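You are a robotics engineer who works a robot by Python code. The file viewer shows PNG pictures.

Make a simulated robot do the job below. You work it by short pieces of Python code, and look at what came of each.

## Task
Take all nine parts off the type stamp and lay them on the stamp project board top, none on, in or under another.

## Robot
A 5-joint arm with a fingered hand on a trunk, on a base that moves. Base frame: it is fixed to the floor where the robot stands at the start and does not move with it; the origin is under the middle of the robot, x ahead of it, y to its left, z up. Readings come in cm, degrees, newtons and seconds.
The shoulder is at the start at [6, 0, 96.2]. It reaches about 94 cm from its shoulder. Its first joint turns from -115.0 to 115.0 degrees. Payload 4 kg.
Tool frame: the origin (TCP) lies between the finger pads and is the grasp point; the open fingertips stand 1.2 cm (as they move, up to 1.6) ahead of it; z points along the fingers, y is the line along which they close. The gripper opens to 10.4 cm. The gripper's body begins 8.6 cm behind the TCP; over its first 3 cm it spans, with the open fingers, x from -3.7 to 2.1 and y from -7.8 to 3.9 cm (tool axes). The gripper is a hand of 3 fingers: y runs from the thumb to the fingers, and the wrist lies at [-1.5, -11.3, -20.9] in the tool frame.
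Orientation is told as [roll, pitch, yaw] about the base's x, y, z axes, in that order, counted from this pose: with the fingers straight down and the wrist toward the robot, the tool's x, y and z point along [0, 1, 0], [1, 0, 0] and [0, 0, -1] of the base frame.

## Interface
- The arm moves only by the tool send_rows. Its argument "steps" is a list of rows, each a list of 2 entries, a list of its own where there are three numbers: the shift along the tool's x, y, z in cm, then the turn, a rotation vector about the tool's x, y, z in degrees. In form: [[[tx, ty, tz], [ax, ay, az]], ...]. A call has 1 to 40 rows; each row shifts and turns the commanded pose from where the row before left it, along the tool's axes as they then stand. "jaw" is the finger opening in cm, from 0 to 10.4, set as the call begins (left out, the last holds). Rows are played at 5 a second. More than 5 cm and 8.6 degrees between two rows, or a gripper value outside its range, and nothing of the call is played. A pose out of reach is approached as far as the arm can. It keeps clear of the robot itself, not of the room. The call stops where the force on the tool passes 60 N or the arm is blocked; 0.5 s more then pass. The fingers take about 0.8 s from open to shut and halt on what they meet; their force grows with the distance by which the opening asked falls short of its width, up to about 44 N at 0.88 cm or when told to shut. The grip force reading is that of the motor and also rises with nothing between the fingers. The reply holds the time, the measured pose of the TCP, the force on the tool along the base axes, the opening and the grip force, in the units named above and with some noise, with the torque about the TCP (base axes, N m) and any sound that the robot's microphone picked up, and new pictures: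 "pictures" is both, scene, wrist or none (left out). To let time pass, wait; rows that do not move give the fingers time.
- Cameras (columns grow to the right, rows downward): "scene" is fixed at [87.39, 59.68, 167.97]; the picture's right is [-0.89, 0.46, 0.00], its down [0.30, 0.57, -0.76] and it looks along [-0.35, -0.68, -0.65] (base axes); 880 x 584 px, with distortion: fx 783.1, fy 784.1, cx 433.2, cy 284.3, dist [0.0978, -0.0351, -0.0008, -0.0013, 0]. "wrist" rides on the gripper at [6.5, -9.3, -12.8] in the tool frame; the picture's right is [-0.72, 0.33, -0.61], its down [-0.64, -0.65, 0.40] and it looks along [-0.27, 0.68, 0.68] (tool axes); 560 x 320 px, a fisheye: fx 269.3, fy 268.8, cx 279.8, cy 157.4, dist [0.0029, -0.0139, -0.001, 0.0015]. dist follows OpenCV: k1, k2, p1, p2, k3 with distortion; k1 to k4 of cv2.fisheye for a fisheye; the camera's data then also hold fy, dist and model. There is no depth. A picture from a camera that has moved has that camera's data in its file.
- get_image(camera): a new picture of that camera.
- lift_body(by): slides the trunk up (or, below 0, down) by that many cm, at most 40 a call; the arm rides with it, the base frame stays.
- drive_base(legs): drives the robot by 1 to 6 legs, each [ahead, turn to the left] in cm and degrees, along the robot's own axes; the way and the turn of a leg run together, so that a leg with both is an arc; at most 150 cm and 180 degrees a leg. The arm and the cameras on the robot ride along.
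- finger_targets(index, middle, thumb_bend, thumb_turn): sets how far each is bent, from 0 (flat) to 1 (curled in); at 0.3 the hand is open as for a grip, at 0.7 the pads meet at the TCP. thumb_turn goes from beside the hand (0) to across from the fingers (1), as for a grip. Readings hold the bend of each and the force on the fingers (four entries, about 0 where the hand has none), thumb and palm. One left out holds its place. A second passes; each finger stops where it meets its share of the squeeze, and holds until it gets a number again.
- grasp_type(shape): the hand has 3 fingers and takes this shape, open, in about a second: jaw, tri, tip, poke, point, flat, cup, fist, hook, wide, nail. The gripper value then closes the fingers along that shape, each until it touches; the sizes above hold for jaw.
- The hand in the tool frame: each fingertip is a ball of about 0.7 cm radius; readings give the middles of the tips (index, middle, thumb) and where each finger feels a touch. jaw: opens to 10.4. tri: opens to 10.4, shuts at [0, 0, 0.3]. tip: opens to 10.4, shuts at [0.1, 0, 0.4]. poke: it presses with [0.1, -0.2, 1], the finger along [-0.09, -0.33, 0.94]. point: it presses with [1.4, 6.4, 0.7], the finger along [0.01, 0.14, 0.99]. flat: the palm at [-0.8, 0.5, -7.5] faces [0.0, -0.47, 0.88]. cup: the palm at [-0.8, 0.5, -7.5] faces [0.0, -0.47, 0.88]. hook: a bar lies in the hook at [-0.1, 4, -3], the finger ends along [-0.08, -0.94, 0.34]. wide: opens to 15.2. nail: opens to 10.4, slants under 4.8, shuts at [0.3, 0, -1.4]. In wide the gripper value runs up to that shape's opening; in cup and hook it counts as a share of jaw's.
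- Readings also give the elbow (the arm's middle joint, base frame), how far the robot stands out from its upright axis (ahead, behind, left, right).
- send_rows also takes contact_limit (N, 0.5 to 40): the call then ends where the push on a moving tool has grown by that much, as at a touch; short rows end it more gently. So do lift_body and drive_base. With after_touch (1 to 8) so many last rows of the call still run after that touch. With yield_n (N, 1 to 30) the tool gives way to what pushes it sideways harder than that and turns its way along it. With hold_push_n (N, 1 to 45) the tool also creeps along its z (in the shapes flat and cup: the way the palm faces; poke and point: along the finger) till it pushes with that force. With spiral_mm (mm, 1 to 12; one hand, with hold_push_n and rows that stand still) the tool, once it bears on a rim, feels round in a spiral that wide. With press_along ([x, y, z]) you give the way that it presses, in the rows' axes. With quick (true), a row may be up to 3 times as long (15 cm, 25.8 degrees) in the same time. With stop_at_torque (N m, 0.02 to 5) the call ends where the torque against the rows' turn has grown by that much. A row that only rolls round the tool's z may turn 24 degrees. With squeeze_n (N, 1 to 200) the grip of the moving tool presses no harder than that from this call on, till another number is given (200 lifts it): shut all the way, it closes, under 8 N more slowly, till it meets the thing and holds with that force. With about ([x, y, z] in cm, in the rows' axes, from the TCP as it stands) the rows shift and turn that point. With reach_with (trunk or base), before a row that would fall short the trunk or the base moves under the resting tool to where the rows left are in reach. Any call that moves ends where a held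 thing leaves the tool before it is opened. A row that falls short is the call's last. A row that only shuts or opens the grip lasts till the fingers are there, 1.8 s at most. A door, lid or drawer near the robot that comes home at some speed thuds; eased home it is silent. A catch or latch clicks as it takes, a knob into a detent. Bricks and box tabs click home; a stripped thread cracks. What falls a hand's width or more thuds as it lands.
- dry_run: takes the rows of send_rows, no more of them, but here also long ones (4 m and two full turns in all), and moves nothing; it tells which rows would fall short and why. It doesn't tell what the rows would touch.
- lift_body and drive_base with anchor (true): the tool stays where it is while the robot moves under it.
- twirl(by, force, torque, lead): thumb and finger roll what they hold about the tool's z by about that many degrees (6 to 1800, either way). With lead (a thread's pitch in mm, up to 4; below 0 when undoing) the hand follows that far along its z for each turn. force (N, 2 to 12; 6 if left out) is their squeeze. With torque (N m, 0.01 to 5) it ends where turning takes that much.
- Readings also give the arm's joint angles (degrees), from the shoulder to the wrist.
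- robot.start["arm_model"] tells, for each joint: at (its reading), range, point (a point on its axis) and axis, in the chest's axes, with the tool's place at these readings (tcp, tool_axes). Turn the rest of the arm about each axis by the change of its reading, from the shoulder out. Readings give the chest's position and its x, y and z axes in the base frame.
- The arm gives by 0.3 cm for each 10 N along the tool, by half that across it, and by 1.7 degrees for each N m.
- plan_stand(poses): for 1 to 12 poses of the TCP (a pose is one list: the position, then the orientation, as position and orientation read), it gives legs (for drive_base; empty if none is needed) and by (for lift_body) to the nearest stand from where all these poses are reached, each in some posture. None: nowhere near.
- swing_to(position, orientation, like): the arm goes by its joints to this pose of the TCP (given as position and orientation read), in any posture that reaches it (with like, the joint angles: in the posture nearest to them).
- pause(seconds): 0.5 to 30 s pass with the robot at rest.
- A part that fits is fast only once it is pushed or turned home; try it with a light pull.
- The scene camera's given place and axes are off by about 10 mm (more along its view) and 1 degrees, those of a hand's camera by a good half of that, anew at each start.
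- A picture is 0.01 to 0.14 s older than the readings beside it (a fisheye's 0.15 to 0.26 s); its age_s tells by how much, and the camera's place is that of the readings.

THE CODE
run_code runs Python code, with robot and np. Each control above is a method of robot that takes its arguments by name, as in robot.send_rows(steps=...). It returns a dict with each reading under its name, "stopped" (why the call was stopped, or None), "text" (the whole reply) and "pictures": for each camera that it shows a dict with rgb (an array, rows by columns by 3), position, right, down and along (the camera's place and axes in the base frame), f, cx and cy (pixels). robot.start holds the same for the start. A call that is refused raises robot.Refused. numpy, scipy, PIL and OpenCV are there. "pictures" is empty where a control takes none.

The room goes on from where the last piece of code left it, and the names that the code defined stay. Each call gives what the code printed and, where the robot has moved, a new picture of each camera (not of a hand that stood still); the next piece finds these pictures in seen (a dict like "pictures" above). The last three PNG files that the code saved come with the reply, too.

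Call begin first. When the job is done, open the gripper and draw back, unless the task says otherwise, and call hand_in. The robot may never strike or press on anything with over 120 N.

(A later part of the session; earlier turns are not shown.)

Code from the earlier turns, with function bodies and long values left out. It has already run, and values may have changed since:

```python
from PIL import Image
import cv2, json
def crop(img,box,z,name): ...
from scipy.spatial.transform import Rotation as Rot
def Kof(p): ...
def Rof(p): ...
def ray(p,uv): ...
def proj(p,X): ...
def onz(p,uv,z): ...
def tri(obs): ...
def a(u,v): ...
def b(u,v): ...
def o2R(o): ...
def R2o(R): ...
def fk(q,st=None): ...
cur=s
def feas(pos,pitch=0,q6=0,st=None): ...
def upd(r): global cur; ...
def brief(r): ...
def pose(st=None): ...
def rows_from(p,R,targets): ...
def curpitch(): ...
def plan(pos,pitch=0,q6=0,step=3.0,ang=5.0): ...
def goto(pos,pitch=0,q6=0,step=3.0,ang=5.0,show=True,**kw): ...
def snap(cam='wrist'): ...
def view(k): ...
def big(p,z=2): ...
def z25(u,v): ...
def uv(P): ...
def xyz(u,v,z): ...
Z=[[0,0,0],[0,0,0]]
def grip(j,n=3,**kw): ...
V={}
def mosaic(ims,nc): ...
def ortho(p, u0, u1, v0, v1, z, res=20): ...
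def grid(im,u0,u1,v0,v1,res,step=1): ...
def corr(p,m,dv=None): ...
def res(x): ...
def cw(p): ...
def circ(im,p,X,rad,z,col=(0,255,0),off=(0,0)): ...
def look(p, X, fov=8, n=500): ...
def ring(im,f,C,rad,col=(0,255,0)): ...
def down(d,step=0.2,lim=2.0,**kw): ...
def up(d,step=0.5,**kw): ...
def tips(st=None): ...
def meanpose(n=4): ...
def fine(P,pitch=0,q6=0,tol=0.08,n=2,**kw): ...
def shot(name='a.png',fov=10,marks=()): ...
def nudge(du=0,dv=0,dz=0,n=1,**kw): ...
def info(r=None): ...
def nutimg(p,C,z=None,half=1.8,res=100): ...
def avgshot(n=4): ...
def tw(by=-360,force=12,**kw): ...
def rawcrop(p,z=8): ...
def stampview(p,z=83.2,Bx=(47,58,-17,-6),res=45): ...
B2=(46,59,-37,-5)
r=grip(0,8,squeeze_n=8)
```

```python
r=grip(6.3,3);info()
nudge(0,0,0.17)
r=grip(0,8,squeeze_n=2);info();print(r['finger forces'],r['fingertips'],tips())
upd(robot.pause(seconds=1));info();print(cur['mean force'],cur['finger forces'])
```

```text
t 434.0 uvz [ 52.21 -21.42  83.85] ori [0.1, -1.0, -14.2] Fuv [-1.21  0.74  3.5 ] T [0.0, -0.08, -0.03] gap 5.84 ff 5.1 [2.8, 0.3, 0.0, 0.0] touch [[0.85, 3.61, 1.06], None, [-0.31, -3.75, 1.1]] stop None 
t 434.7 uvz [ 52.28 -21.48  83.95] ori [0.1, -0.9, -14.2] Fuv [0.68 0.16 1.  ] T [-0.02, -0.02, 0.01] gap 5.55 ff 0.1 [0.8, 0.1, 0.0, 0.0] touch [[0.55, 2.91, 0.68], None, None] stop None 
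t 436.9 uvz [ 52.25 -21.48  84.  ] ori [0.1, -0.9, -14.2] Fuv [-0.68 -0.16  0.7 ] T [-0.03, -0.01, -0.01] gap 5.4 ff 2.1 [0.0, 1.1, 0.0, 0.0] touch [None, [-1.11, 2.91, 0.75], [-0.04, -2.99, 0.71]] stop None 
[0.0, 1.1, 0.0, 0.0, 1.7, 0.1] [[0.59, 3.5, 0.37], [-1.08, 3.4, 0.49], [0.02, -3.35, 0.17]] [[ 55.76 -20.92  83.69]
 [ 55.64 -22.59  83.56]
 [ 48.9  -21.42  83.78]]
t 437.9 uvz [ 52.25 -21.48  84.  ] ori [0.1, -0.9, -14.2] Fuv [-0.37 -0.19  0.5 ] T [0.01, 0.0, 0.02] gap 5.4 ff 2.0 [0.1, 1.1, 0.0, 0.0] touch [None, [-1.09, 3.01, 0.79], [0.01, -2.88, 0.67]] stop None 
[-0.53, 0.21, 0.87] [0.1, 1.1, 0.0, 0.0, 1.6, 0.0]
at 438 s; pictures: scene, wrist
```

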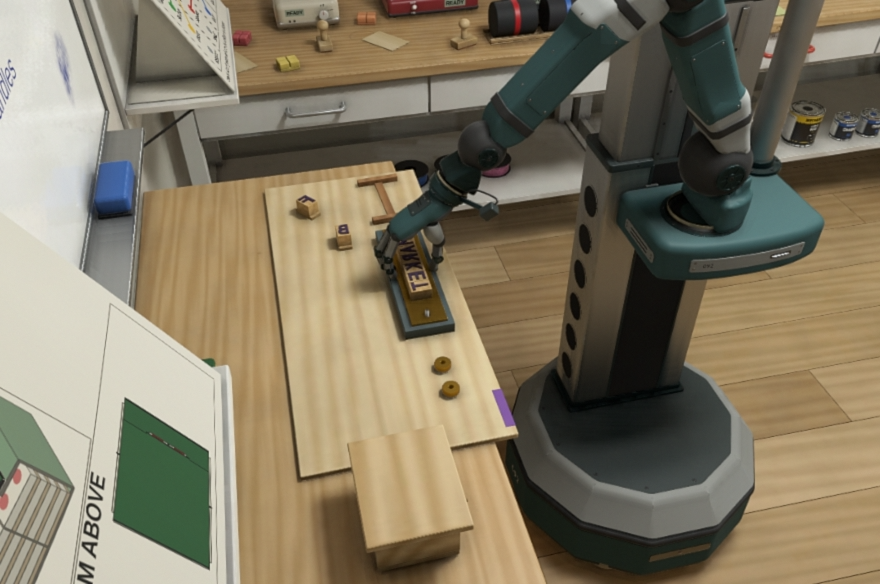

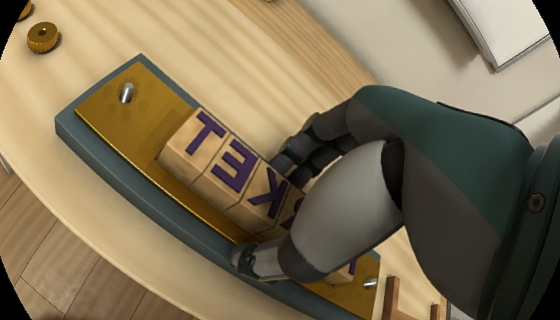

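```python
nudge(0,0,-0.15,n=2);upd(robot.pause(seconds=.6));info();print(cur['mean force'],cur['finger forces'])
r=grip(0,6,squeeze_n=15);info();print(r['finger forces'],r['fingertips'])
upd(robot.pause(seconds=1));info();print(cur['mean force'],cur['finger forces'])
```

```text
t 438.5 uvz [ 52.24 -21.47  83.98] ori [0.1, -0.9, -14.2] Fuv [-0.99  0.27  5.5 ] T [0.07, 0.1, 0.01] gap 5.4 ff 1.4 [0.1, 1.4, 0.1, 0.0] touch [None, [-1.06, 3.03, 0.8], [0.27, -3.44, 1.0]] stop None 
t 439.1 uvz [ 52.24 -21.47  83.98] ori [0.0, -0.8, -14.1] Fuv [-0.2  -0.46  4.3 ] T [0.04, 0.12, 0.0] gap 5.4 ff 2.4 [0.1, 1.4, 0.0, 0.0] touch [None, [-1.13, 2.95, 0.74], [0.23, -3.34, 1.11]] stop None 
[-0.47, 0.32, 4.89] [0.1, 1.4, 0.0, 0.0, 4.6, 0.0]
t 440.4 uvz [ 52.24 -21.47  83.98] ori [0.0, -0.9, -14.1] Fuv [-1.56 -0.38  4.1 ] T [0.03, 0.03, 0.05] gap 5.21 ff 5.3 [1.4, 2.6, 0.0, 0.1] touch [[0.55, 2.87, 0.7], [-1.09, 2.97, 0.64], [0.08, -2.98, 0.69]] stop None 
[1.4, 2.6, 0.0, 0.1, 5.5, 0.1] [[0.6, 3.31, 0.42], [-1.15, 3.27, 0.4], [0.02, -3.28, 0.35]]
t 441.4 uvz [ 52.24 -21.47  83.97] ori [0.0, -0.9, -14.1] Fuv [-0.49 -0.53  4.4 ] T [-0.02, -0.01, 0.01] gap 5.18 ff 4.8 [1.4, 2.8, 0.0, 0.1] touch [[0.64, 2.91, 0.77], [-1.19, 3.0, 0.73], [0.07, -2.96, 0.7]] stop None 
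[-0.52, -0.13, 4.37] [1.4, 2.8, 0.0, 0.1, 5.4, 0.0]
at 441 s; pictures: scene, wrist
```

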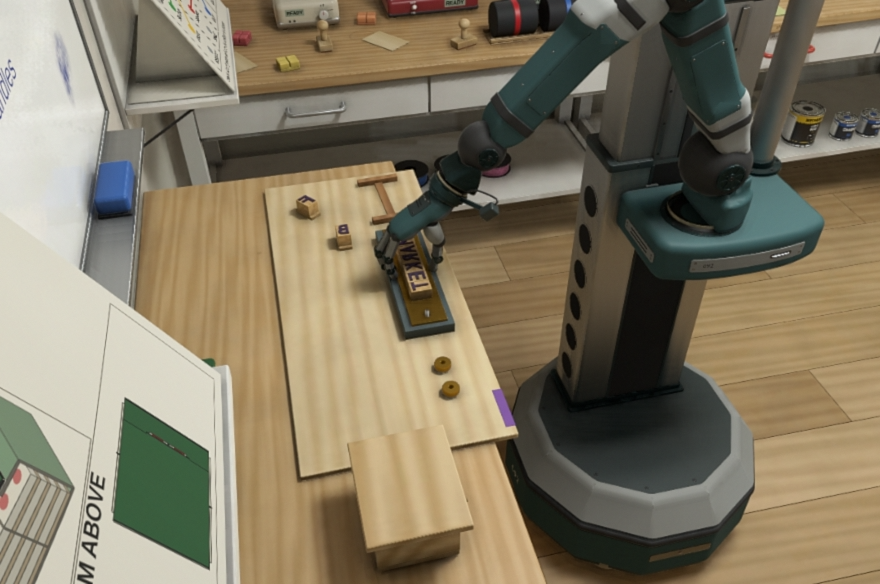

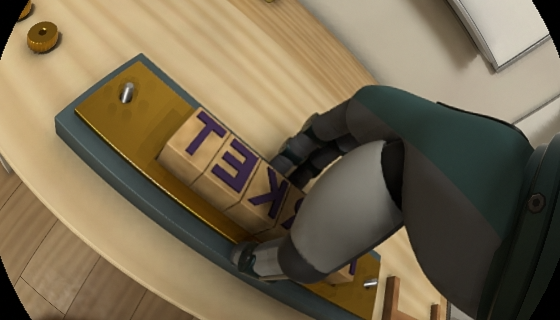

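```python
r=grip(0,6,squeeze_n=14);info();print(r['finger forces'],r['fingertips'])
q0=avgshot(2)
r=upd(robot.send_rows(steps=[[[0,0,-0.1],[0,0,0]]]*6+[Z]*3));info();print(r.get('mean force'),r['finger forces'],r['fingertips'])
q=avgshot(2)
Image.fromarray(mosaic([cv2.resize(x['rgb'][40:320,30:400],None,fx=2.5,fy=2.5,interpolation=cv2.INTER_CUBIC) for x in (q0,q)],2)).save('b.png')
```

```text
t 442.7 uvz [ 52.24 -21.47  83.97] ori [0.0, -0.9, -14.1] Fuv [-1.07 -0.26  4.3 ] T [0.03, 0.05, 0.06] gap 5.18 ff 4.7 [1.4, 2.7, 0.0, 0.1] touch [[0.6, 2.88, 0.65], [-1.16, 2.99, 0.73], [0.07, -3.0, 0.74]] stop None 
[1.4, 2.7, 0.0, 0.1, 5.3, 0.1] [[0.6, 3.31, 0.42], [-1.15, 3.27, 0.4], [0.02, -3.28, 0.35]]
t 444.7 uvz [ 52.06 -21.37  84.42] ori [0.0, -0.8, -14.1] Fuv [-0.5   1.22 -0.8 ] T [-0.02, 0.01, 0.02] gap 4.19 ff 13.9 [4.0, 4.0, 0.1, 0.0] touch [[0.91, 3.01, 1.04], [-1.62, 3.03, 1.22], [-0.41, -2.81, 1.11]] stop None 
[-0.5, 0.27, -1.15] [4.0, 4.0, 0.1, 0.0, 9.0, 0.0] [[0.54, 2.95, 0.35], [-1.09, 3.1, 0.45], [0.11, -2.62, 0.31]]
at 445 s; pictures: scene, wrist, b.png
```

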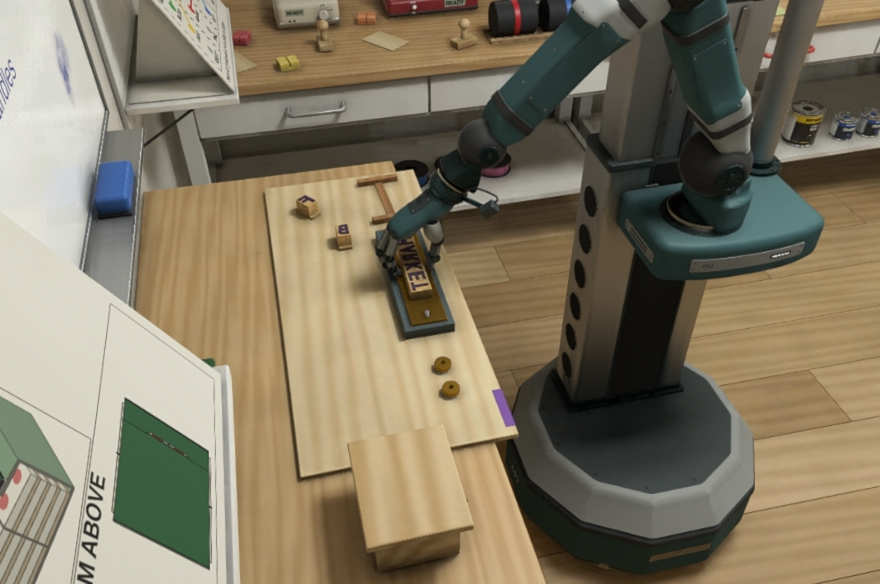

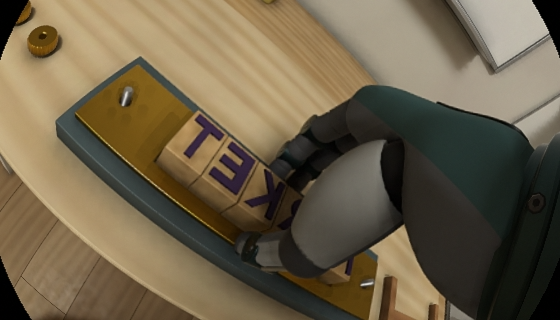

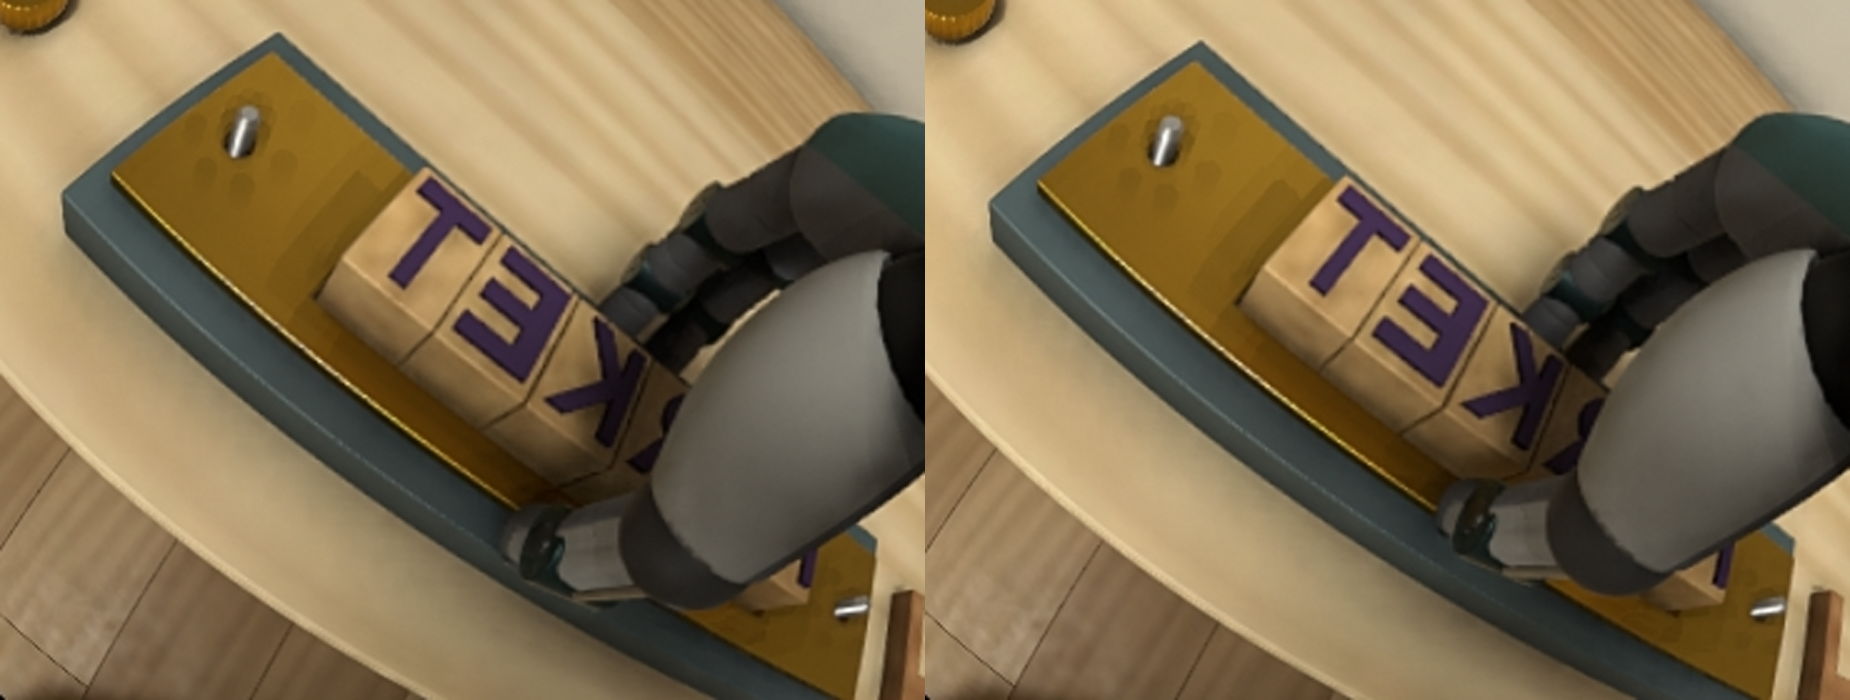

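```python
r=upd(robot.send_rows(steps=[[[0,0,-0.1],[0,0,0]]]*3+[Z]*4));info();print(r.get('mean force'),r['finger forces'],r['fingertips'])
upd(robot.pause(seconds=2));info();print(cur['mean force'])
q2=avgshot(2)
Image.fromarray(mosaic([cv2.resize(x['rgb'][40:320,30:400],None,fx=2.5,fy=2.5,interpolation=cv2.INTER_CUBIC) for x in (q,q2)],2)).save('b.png')
```

```text
t 446.2 uvz [ 52.22 -21.43  84.71] ori [0.0, -0.9, -14.1] Fuv [ 0.77 -0.22 -1.4 ] T [-0.01, -0.02, 0.04] gap 3.07 ff 13.6 [7.2, 3.9, 0.0, 0.0] touch [[0.5, 1.93, 0.43], [-1.21, 1.79, 0.42], [0.08, -1.5, 0.21]] stop None 
[0.13, 0.42, -1.5] [7.2, 3.9, 0.0, 0.0, 11.3, 0.1] [[0.66, 2.42, 0.4], [-1.18, 2.28, 0.38], [0.06, -2.03, 0.17]]
t 448.4 uvz [ 52.21 -21.43  84.72] ori [0.0, -0.9, -14.1] Fuv [ 0.26 -0.24 -1.2 ] T [-0.02, 0.02, 0.01] gap 3.07 ff 13.8 [7.2, 3.8, 0.0, 0.0] touch [[0.48, 1.85, 0.47], [-1.18, 1.84, 0.38], [0.1, -1.5, 0.23]] stop None 
[0.12, 0.15, -1.14]
at 449 s; pictures: scene, wrist, b.png
```

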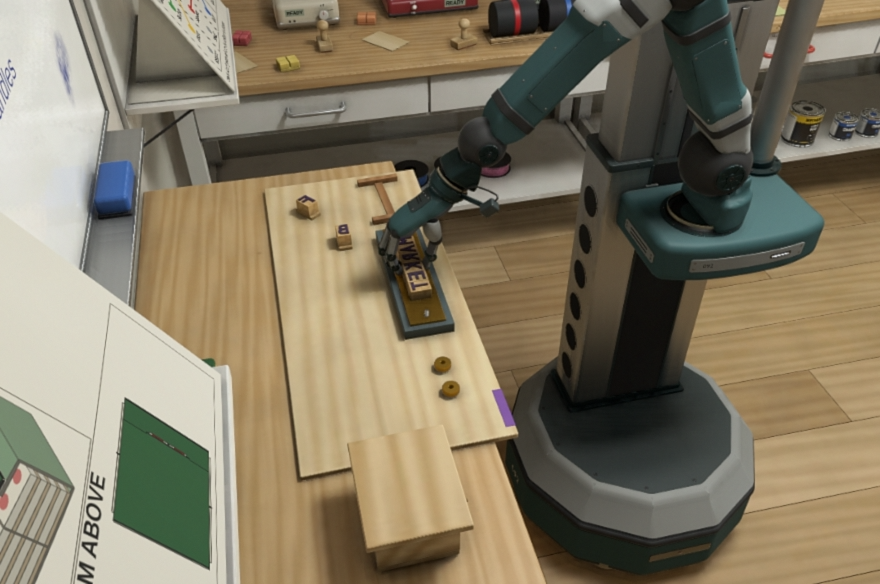

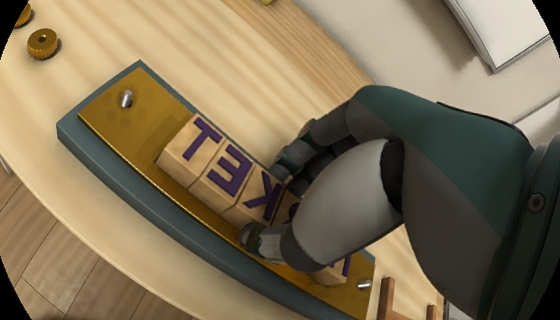

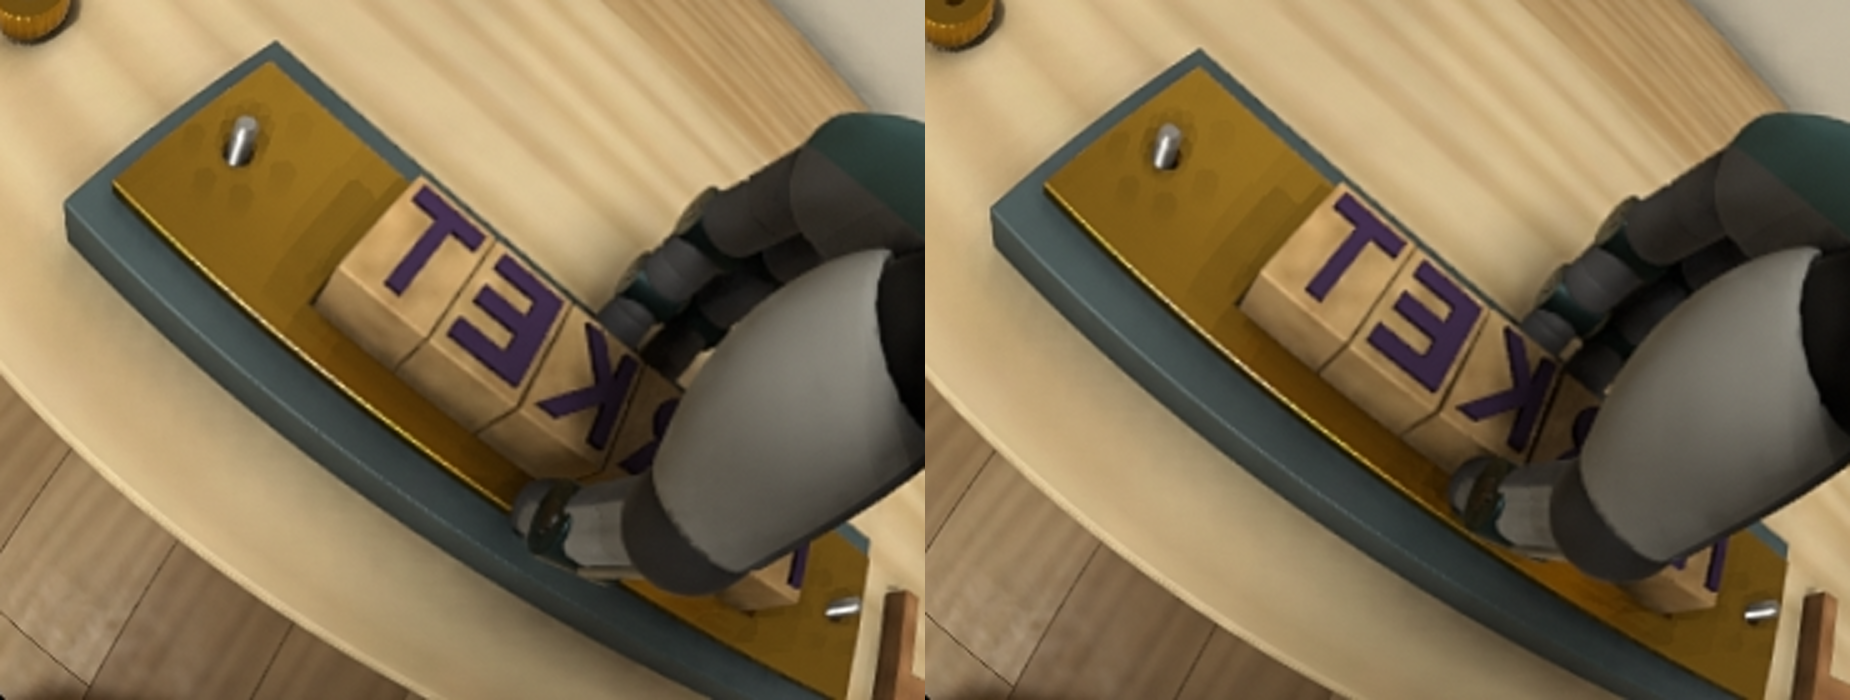

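```python
r=down(0.3,0.05,1.5);info()
r=grip(6.5,4);info()
up(4,0.8)
r=upd(robot.grasp_type(shape='nail'))
for j in (6.5,6.0,5.6,5.2,4.8):
    r=grip(j,4);print(j,r['finger_gap'],r['fingertips'],r['bend'])
    if j in(5.6,):shot('a.png',fov=12)
q=avgshot(2);Image.fromarray(grid(ortho(q,*B2,83.2,45),*B2,45,1)).save('b.png')
```

```text
t 453.9 pos [45.71, -33.15, 84.7] ori [0.0, -0.9, -14.1] F [-0.5, 1.6, 0.9] gap 3.13 ff 13.7 stop stopped in row 4: the force on the tool changed by as much as was asked; the commanded pose now lies on the row's line, as far along as the tool got
t 453.9 uvz [ 52.22 -21.47  84.7 ] ori [0.0, -0.9, -14.1] Fuv [-0.86  1.44  0.9 ] T [0.01, 0.03, -0.02] gap 3.13 ff 13.7 [8.0, 3.9, 0.0, 0.0] touch [[0.63, 1.94, 0.29], [-1.16, 1.8, 0.45], [0.11, -1.51, 0.23]] stop stopped in row 4: the force on the tool changed by as much as was asked; the commanded pose now lies on the row's line, as far along as the tool got 
t 455.8 uvz [ 52.23 -21.47  84.68] ori [0.0, -0.9, -14.1] Fuv [ 0.58 -0.27  0.1 ] T [0.0, -0.04, 0.02] gap 6.34 ff 0.0 [0.0, 0.0, 0.0, 0.1] touch None stop None 
t 457.2 pos [45.76, -33.11, 88.58] ori [0.0, -0.9, -14.1] F [-0.5, 1.0, 0.3] gap 6.34 ff 0.1 stop None
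6.5 6.5 [[0.04, 3.88, -0.13], [-0.87, -0.44, -4.74], [0.01, -3.97, -0.19]] [0.47, 0.93, 0.4, 1.0]
6.0 5.96 [[0.04, 3.66, -0.5], [-0.87, -0.44, -4.74], [-0.03, -3.76, -0.64]] [0.51, 0.93, 0.38, 1.0]
5.6 5.5 [[0.1, 3.26, -0.81], [-0.97, -0.44, -4.78], [0.0, -3.29, -0.95]] [0.55, 0.93, 0.38, 1.0]
5.2 5.24 [[0.02, 3.29, -1.07], [-0.89, -0.36, -4.61], [-0.01, -3.29, -1.18]] [0.56, 0.93, 0.38, 1.0]
4.8 4.8 [[0.1, 3.12, -1.44], [-0.96, -0.4, -4.82], [0.11, -3.19, -1.42]] [0.6, 0.93, 0.38, 1.0]
at 465 s; pictures: scene, wrist, a.png, b.png
```

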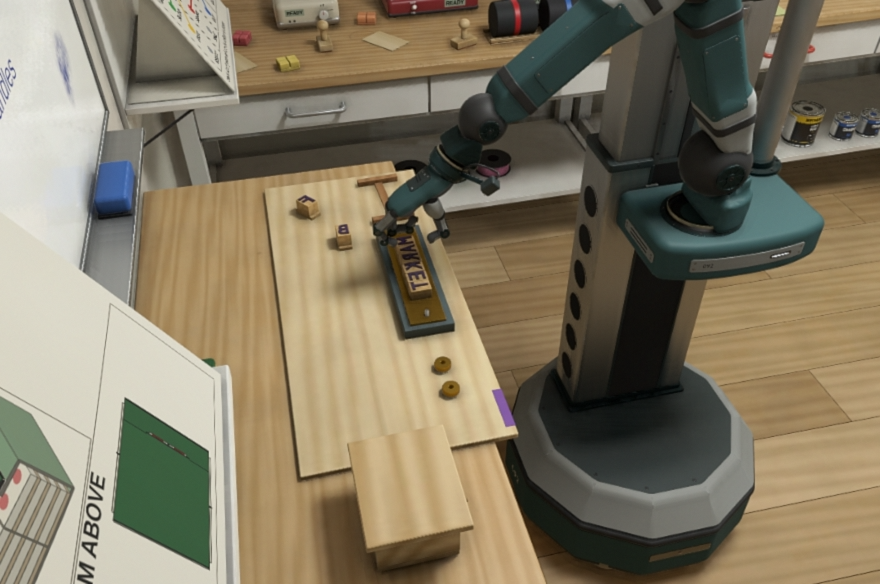

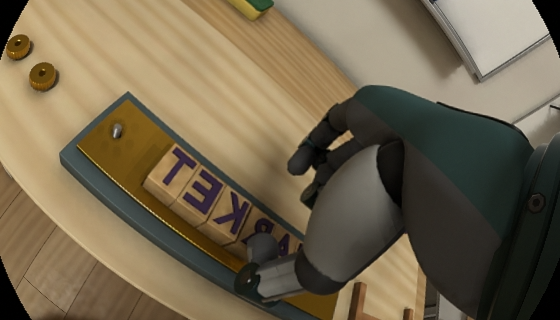

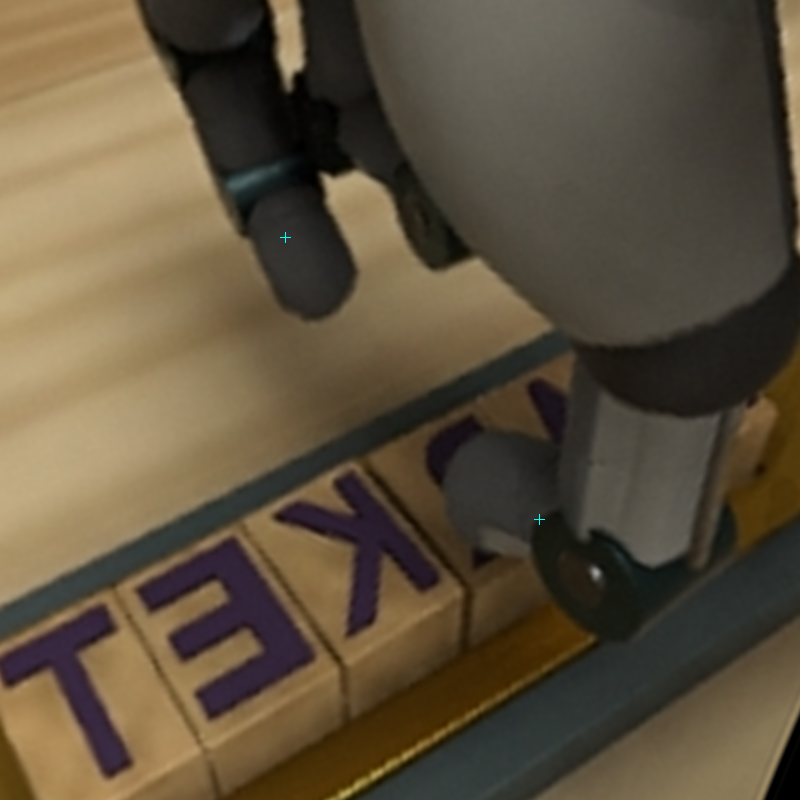

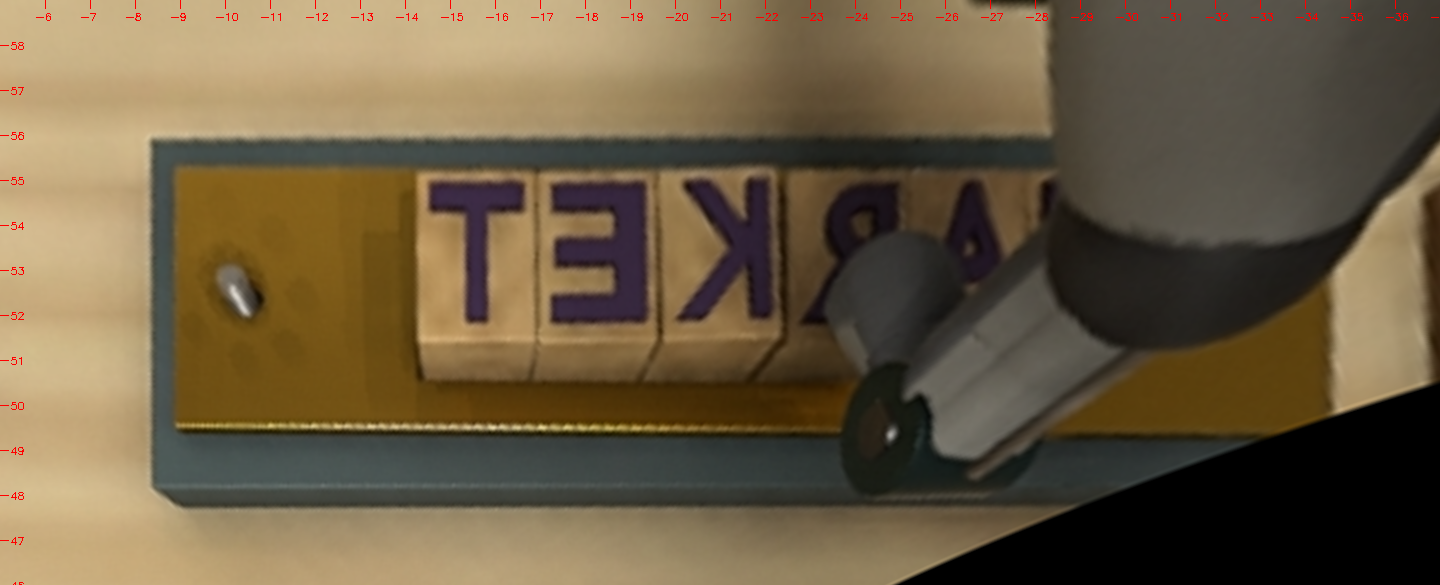

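```python
goto(xyz(65,-21.5,88),0,0)
for j in (6.1,5.7,5.3):
    grip(7,2);r=grip(j,4)
    goto(xyz(65,-21.5,82.0),0,0,step=1.5,show=False)
    r=down(2.5,0.1,3.5);upd(robot.pause(seconds=.6));print('J',j,cur['fingertips']);info()
    nudge(0,0,-0.15,n=2);upd(robot.pause(seconds=.6));info();print(cur['finger forces'],cur['mean force'])
    if j==5.7: shot(fov=12)
    up(1.5,0.75)
```

```text
t 466.6 pos [57.86, -36.17, 88.22] ori [0.1, -0.1, -14.2] F [0.1, 0.6, 0.0] gap 4.8 ff 0.1 stop None
t 472.8 pos [58.42, -36.27, 81.37] ori [-0.1, 0.3, -13.9] F [-0.5, -0.1, 0.7] gap 6.1 ff 0.0 stop stopped in row 9: the force on the tool changed by as much as was asked; the commanded pose now lies on the row's line, as far along as the tool got
J 6.1 [[0.02, 3.85, -0.33], [-0.87, -0.41, -4.67], [0.01, -3.87, -0.51]]
t 473.4 uvz [ 65.2  -21.55  81.3 ] ori [-0.1, 0.3, -13.9] Fuv [-0.31  0.44  0.6 ] T [-0.01, -0.03, 0.0] gap 6.1 ff 0.1 [0.6, 0.1, 0.1, 0.1] touch [[0.25, 3.82, 0.37], None, None] stop None 
t 473.8 uvz [ 65.23 -21.55  81.27] ori [-0.1, 0.2, -13.9] Fuv [ 0.14 -0.17  5.5 ] T [-0.03, -0.13, 0.02] gap 6.1 ff 0.2 [4.0, 0.0, 0.1, 0.1] touch [[0.29, 3.82, 0.48], None, [-0.41, -3.79, 0.35]] stop None 
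t 474.4 uvz [ 65.24 -21.58  81.28] ori [-0.1, 0.1, -14.0] Fuv [ 1.23 -1.25  4.3 ] T [-0.05, -0.03, -0.04] gap 6.1 ff 0.0 [3.0, 0.0, 0.1, 0.1] touch [[0.28, 3.81, 0.39], None, [-0.36, -3.77, 0.42]] stop None 
[3.0, 0.0, 0.1, 0.1, 1.1, 0.0] [-0.21, 0.05, 4.74]
t 475.3 pos [58.2, -36.26, 82.57] ori [-0.2, 0.3, -13.9] F [-0.6, -0.2, 0.2] gap 6.14 ff 0.0 stop None
t 481.3 pos [58.29, -36.21, 81.04] ori [0.1, 0.0, -14.3] F [0.6, -0.7, 0.3] gap 5.67 ff 0.0 stop stopped in row 13: the force on the tool changed by as much as was asked; the commanded pose now lies on the row's line, as far along as the tool got
J 5.7 [[-0.06, 3.47, -0.78], [-0.87, -0.41, -4.67], [0.0, -3.53, -0.8]]
t 481.9 uvz [ 65.17 -21.49  81.04] ori [0.1, 0.0, -14.3] Fuv [-1.17 -0.69  1.5 ] T [0.02, 0.02, -0.04] gap 5.67 ff 0.1 [0.1, 0.0, 0.1, 0.0] touch [None, None, [-0.43, -3.38, 0.14]] stop None 
t 482.7 uvz [ 64.93 -21.46  80.98] ori [0.1, 0.0, -14.3] Fuv [0.62 1.28 4.6 ] T [0.02, 0.14, 0.01] gap 5.62 ff 0.2 [0.0, 0.1, 0.1, 0.1] touch [None, None, [-0.42, -3.29, 0.13]] stop None 
t 483.3 uvz [ 64.94 -21.49  81.01] ori [0.0, 0.2, -14.4] Fuv [0.03 0.73 4.9 ] T [0.0, 0.17, -0.03] gap 5.64 ff 0.0 [0.1, 0.0, 0.0, 0.1] touch [None, None, [-0.31, -3.41, 0.08]] stop None 
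[0.1, 0.0, 0.0, 0.1, 4.6, 0.0] [0.36, 0.52, 4.18]
t 484.2 pos [58.19, -36.1, 82.28] ori [0.1, 0.0, -14.3] F [-1.0, -0.1, 0.2] gap 5.66 ff 0.1 stop None
t 491.3 pos [58.09, -36.22, 80.72] ori [0.1, -0.1, -14.3] F [-1.9, 0.4, 1.9] gap 5.29 ff 0.1 stop stopped in row 18: the force on the tool changed by as much as was asked; the commanded pose now lies on the row's line, as far along as the tool got
J 5.3 [[0.01, 3.23, -1.05], [-0.87, -0.37, -4.74], [0.02, -3.39, -1.11]]
t 491.9 uvz [ 64.98 -21.54  80.72] ori [0.1, -0.1, -14.3] Fuv [-0.6  -1.79  1.  ] T [0.0, -0.07, 0.02] gap 5.31 ff 0.2 [1.7, 0.0, 0.0, 0.0] touch [[0.24, 3.22, -0.27], None, None] stop None 
t 492.5 uvz [ 65.   -21.54  80.7 ] ori [0.1, -0.2, -14.3] Fuv [-0.32  0.03  4.3 ] T [-0.03, -0.15, -0.01] gap 5.3 ff 0.2 [4.0, 0.0, 0.1, 0.0] touch [[0.28, 3.27, -0.2], None, None] stop None 
t 493.1 uvz [ 65.   -21.54  80.69] ori [0.1, -0.2, -14.3] Fuv [-1.51 -0.57  4.  ] T [0.0, -0.09, 0.01] gap 5.3 ff 0.1 [3.5, 0.0, 0.0, 0.0] touch [[0.36, 3.18, -0.22], None, [-0.22, -3.01, -0.12]] stop None 
[3.5, 0.0, 0.0, 0.0, 0.5, 0.1] [-0.13, -0.07, 4.33]
t 493.9 pos [57.99, -36.27, 81.9] ori [0.1, 0.0, -14.2] F [0.2, 0.2, -1.0] gap 5.33 ff 0.1 stop None
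at 494 s; pictures: scene, wrist, a.png
```

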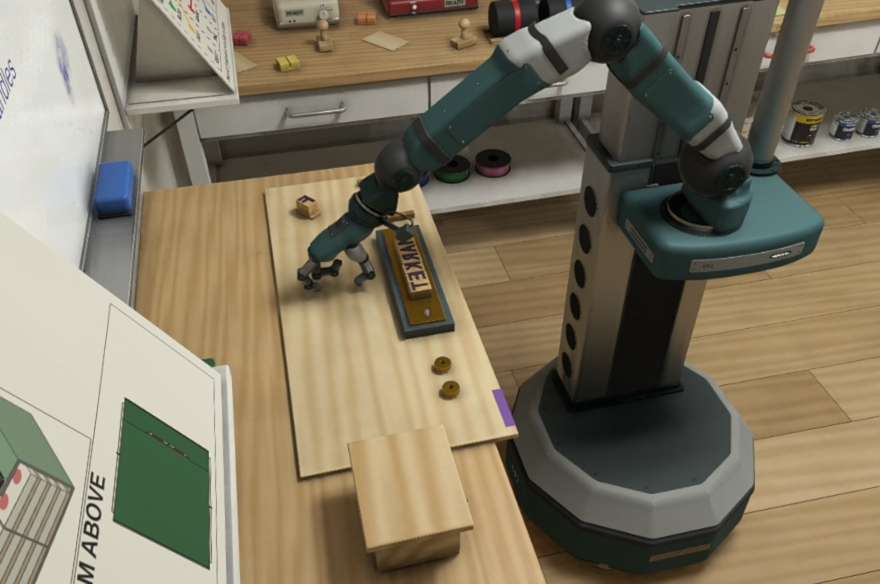

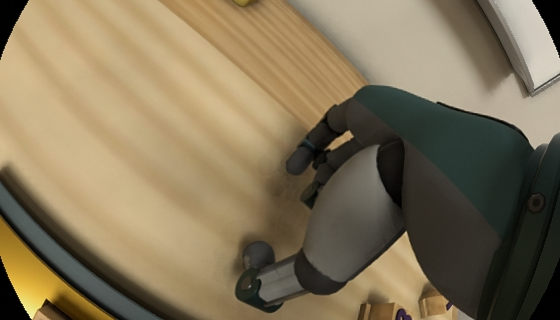

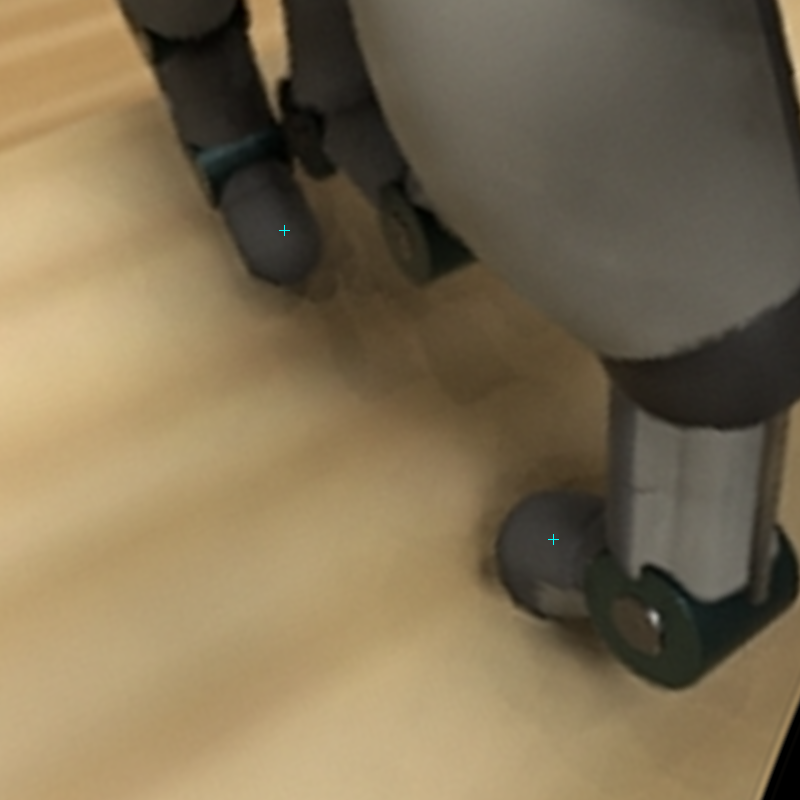

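```python
up(5.5,1.5);goto(xyz(52.25,-21.55,87),0,0,step=2.5)
grip(7,2);r=grip(5.7,4);print(r['fingertips'])
fine(xyz(52.25,-21.55,84.0))
r=down(1.6,0.08,3.5);upd(robot.pause(seconds=.6));info();print(cur['finger forces'],cur['mean force'],tips())
q=shot(fov=12)
```

```text
t 495.1 pos [58.28, -36.26, 87.34] ori [0.1, 0.0, -14.2] F [-1.0, -0.2, -0.4] gap 5.29 ff 0.1 stop None
t 496.8 pos [45.59, -33.23, 87.06] ori [0.0, -0.1, -14.2] F [0.0, -0.4, 0.5] gap 5.29 ff 0.1 stop None
[[0.03, 3.45, -0.74], [-0.87, -0.37, -4.74], [-0.04, -3.55, -0.89]]
at [ 52.28 -21.39  84.09] [0.1, 0.0, -14.2] [1.0, -0.6, 0.2] None
t 505.3 pos [45.67, -33.18, 83.06] ori [0.0, 0.0, -14.2] F [0.3, 0.1, 1.4] gap 5.77 ff 0.1 stop stopped in row 17: the force on the tool changed by as much as was asked; the commanded pose now lies on the row's line, as far along as the tool got
t 505.9 uvz [ 52.17 -21.5   83.05] ori [0.0, 0.0, -14.2] Fuv [-0.46  0.2   1.5 ] T [-0.01, -0.05, -0.03] gap 5.77 ff 0.1 [0.1, 1.0, 0.0, 0.0] touch [None, [-1.08, 1.48, -2.29], None] stop None 
[0.1, 1.0, 0.0, 0.0, 0.0, 0.0] [0.45, 0.03, 0.99] [[ 55.62 -21.5   83.79]
 [ 51.76 -22.4   87.81]
 [ 48.62 -21.5   83.94]]
at 506 s; pictures: scene, wrist, a.png
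```

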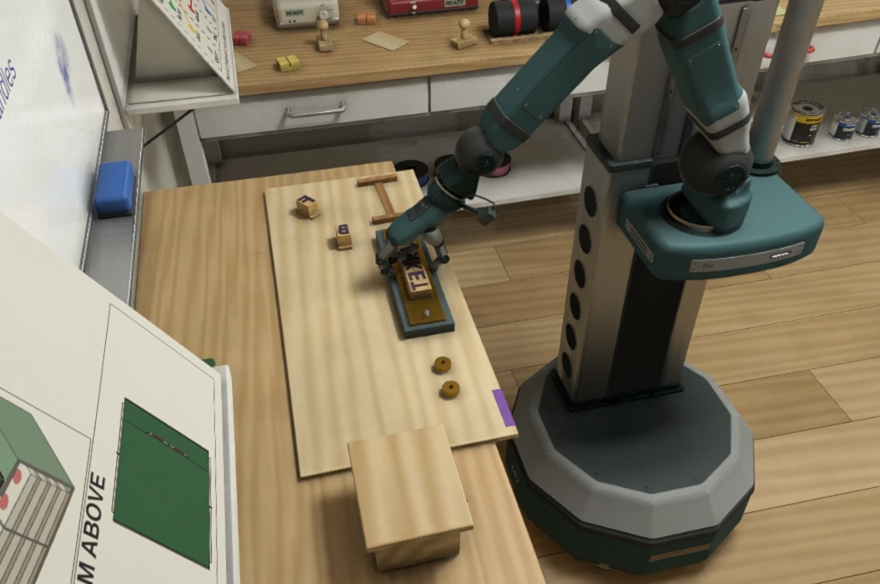

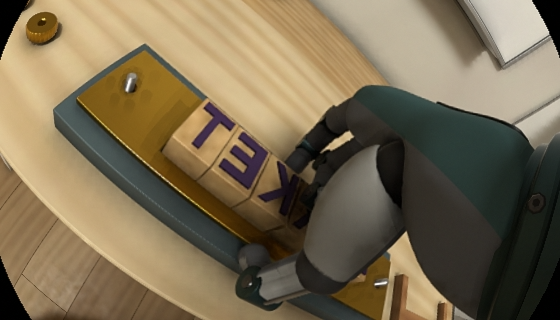

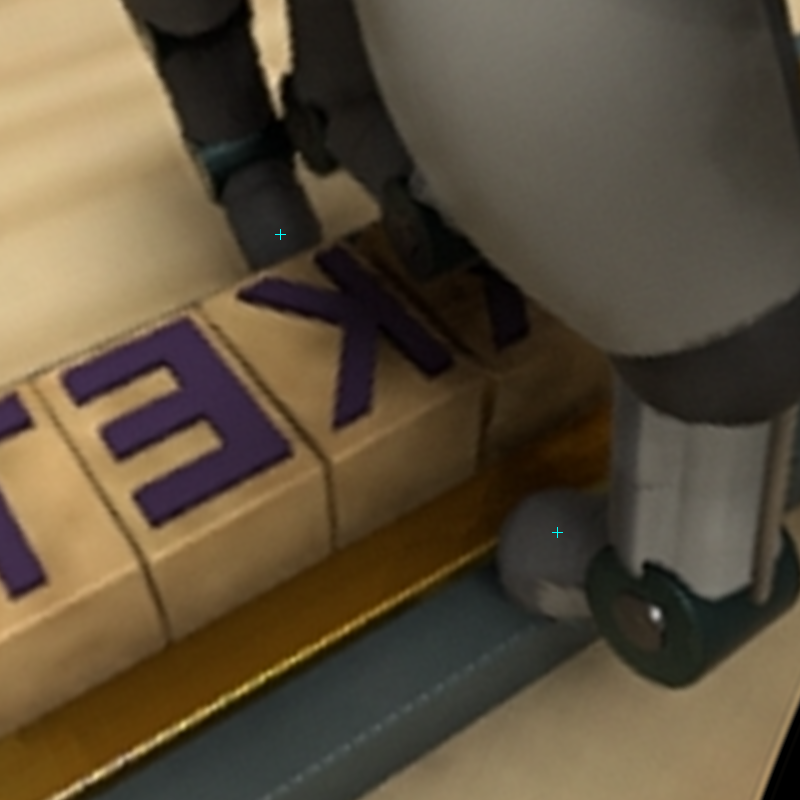

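```python
up(4.5,0.75)
r=upd(robot.grasp_type(shape='jaw'));r=grip(4.8,4,squeeze_n=10)
cs=[];rs=[]
for i in V:
    p,st=V[i];P,R=pose(st);c=cw(p);cs.append(R.T@(c['position']-P));rs.append(R.T@Rof(c))
CTp=np.mean(cs,0);CTr=Rot.from_matrix(np.array(rs)).mean().as_matrix();print(CTp,np.std(cs,0))
def hshot(n=2):
    p=avgshot(n);P,R=pose();p['position']=P+R@CTp;p['right'],p['down'],p['along']=(R@CTr).T;return p
def mark(im,Bx,res,pts,col=(0,255,255)):
    for u,v in pts: cv2.drawMarker(im,(int((Bx[3]-v)*res),int((Bx[1]-u)*res)),col,0,14)
    return im
fine(xyz(52.25,-21.55,87.2));upd(robot.pause(seconds=.5));q=hshot()
B4=(47,58,-29,-12)
im=grid(ortho(q,*B4,85.08,70),*B4,70,1);mark(im,B4,70,tips()[:,:2]);Image.fromarray(im).save('b.png');print(tips(),uv(cur['position']))
```

```text
t 507.5 pos [45.78, -33.14, 87.41] ori [0.1, 0.0, -14.2] F [-0.6, -0.3, 0.0] gap 5.77 ff 0.1 stop None
[  5.88  -8.83 -12.6 ] [0.1  0.05 0.08]
at [ 52.22 -21.69  87.13] [0.0, 0.0, -14.2] [0.2, 0.9, 0.1] None
[[ 55.29 -21.09  86.79]
 [ 55.39 -22.76  86.73]
 [ 48.98 -21.71  86.84]] [ 52.23 -21.7   87.14]
at 512 s; pictures: scene, wrist, b.png
```

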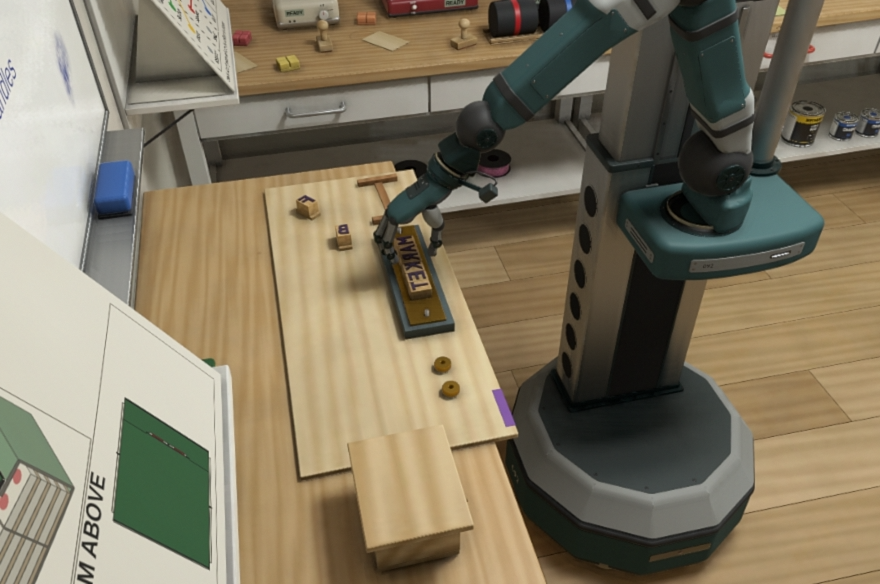

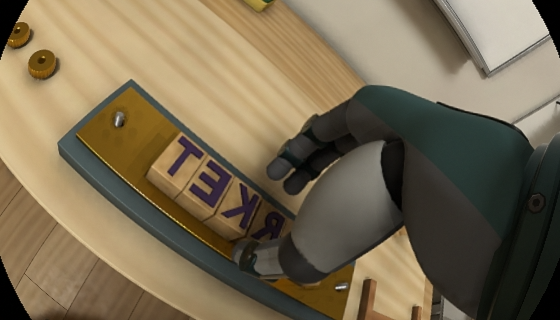

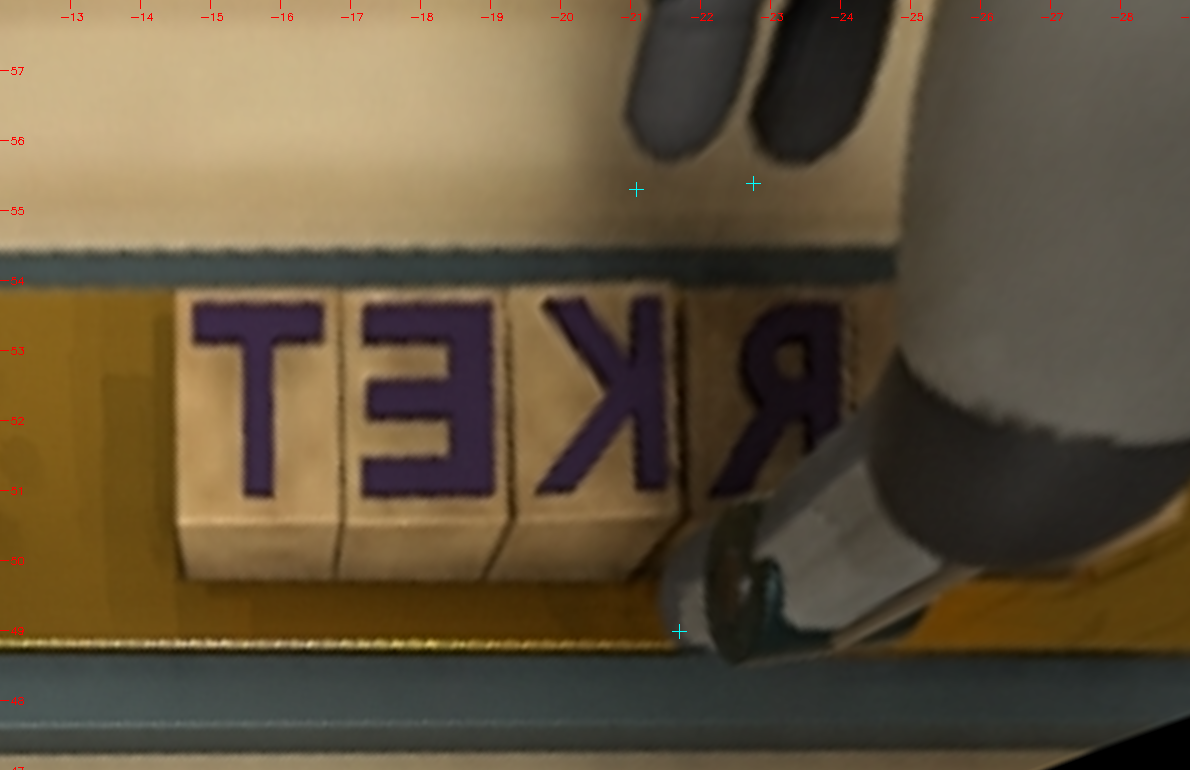

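```python
r=down(2.45,0.25,3);info()
r=grip(0,8,squeeze_n=10);upd(robot.pause(seconds=1));info();print(cur['finger forces'],cur['mean force'],cur['fingertips'])
q0=hshot()
r=upd(robot.send_rows(steps=[[[0,0,-0.1],[0,0,0]]]*7,contact_limit=5));upd(robot.pause(seconds=1));info();print(r['stopped'],cur['finger forces'],cur['mean force'],cur['fingertips'])
q=hshot()
def pair(*qs): Image.fromarray(mosaic([cv2.resize(x['rgb'][40:320,30:400],None,fx=2.5,fy=2.5,interpolation=cv2.INTER_CUBIC) for x in qs],2)).save('b.png')
pair(q0,q)
def scn(box=(280,190,500,420),z=4,name='a.png'):
    crop(snap('scene')['rgb'],box,z,name)
scn()
```

```text
t 514.4 pos [45.81, -33.32, 84.64] ori [0.0, 0.0, -14.2] F [0.4, 0.3, 0.5] gap 4.76 ff 0.0 stop None
t 514.4 uvz [ 52.36 -21.61  84.64] ori [0.0, 0.0, -14.2] Fuv [0.32 0.39 0.5 ] T [-0.02, -0.01, 0.01] gap 4.76 ff 0.0 [0.0, 0.1, 0.1, 0.0] touch None stop None 
t 518.2 uvz [ 52.33 -21.56  84.57] ori [0.0, 0.0, -14.2] Fuv [ 3.35 -0.22  0.8 ] T [-0.02, -0.05, 0.04] gap 3.11 ff 10.0 [6.3, 3.3, 0.0, 0.0] touch [[0.63, 1.73, 0.33], [-1.15, 1.69, 0.47], [0.02, -1.64, 0.2]] stop None 
[6.3, 3.3, 0.0, 0.0, 7.0, 0.0] [2.22, -1.09, -0.04] [[0.62, 2.21, 0.52], [-1.13, 2.2, 0.38], [-0.01, -2.15, 0.17]]
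t 521.2 uvz [ 52.2  -21.57  85.2 ] ori [0.0, 0.0, -14.2] Fuv [ 1.37 -1.   -3.3 ] T [-0.01, -0.03, 0.0] gap 2.84 ff 9.7 [6.2, 2.6, 0.1, 0.0] touch [[0.6, 1.7, 0.44], [-1.12, 1.54, 0.45], [0.05, -1.81, 0.2]] stop None 
None [6.2, 2.6, 0.1, 0.0, 7.7, 0.0] [2.17, -0.65, -3.46] [[0.64, 2.03, 0.43], [-1.03, 2.03, 0.24], [0.06, -2.17, 0.31]]
at 521 s; pictures: scene, wrist, b.png, a.png
```

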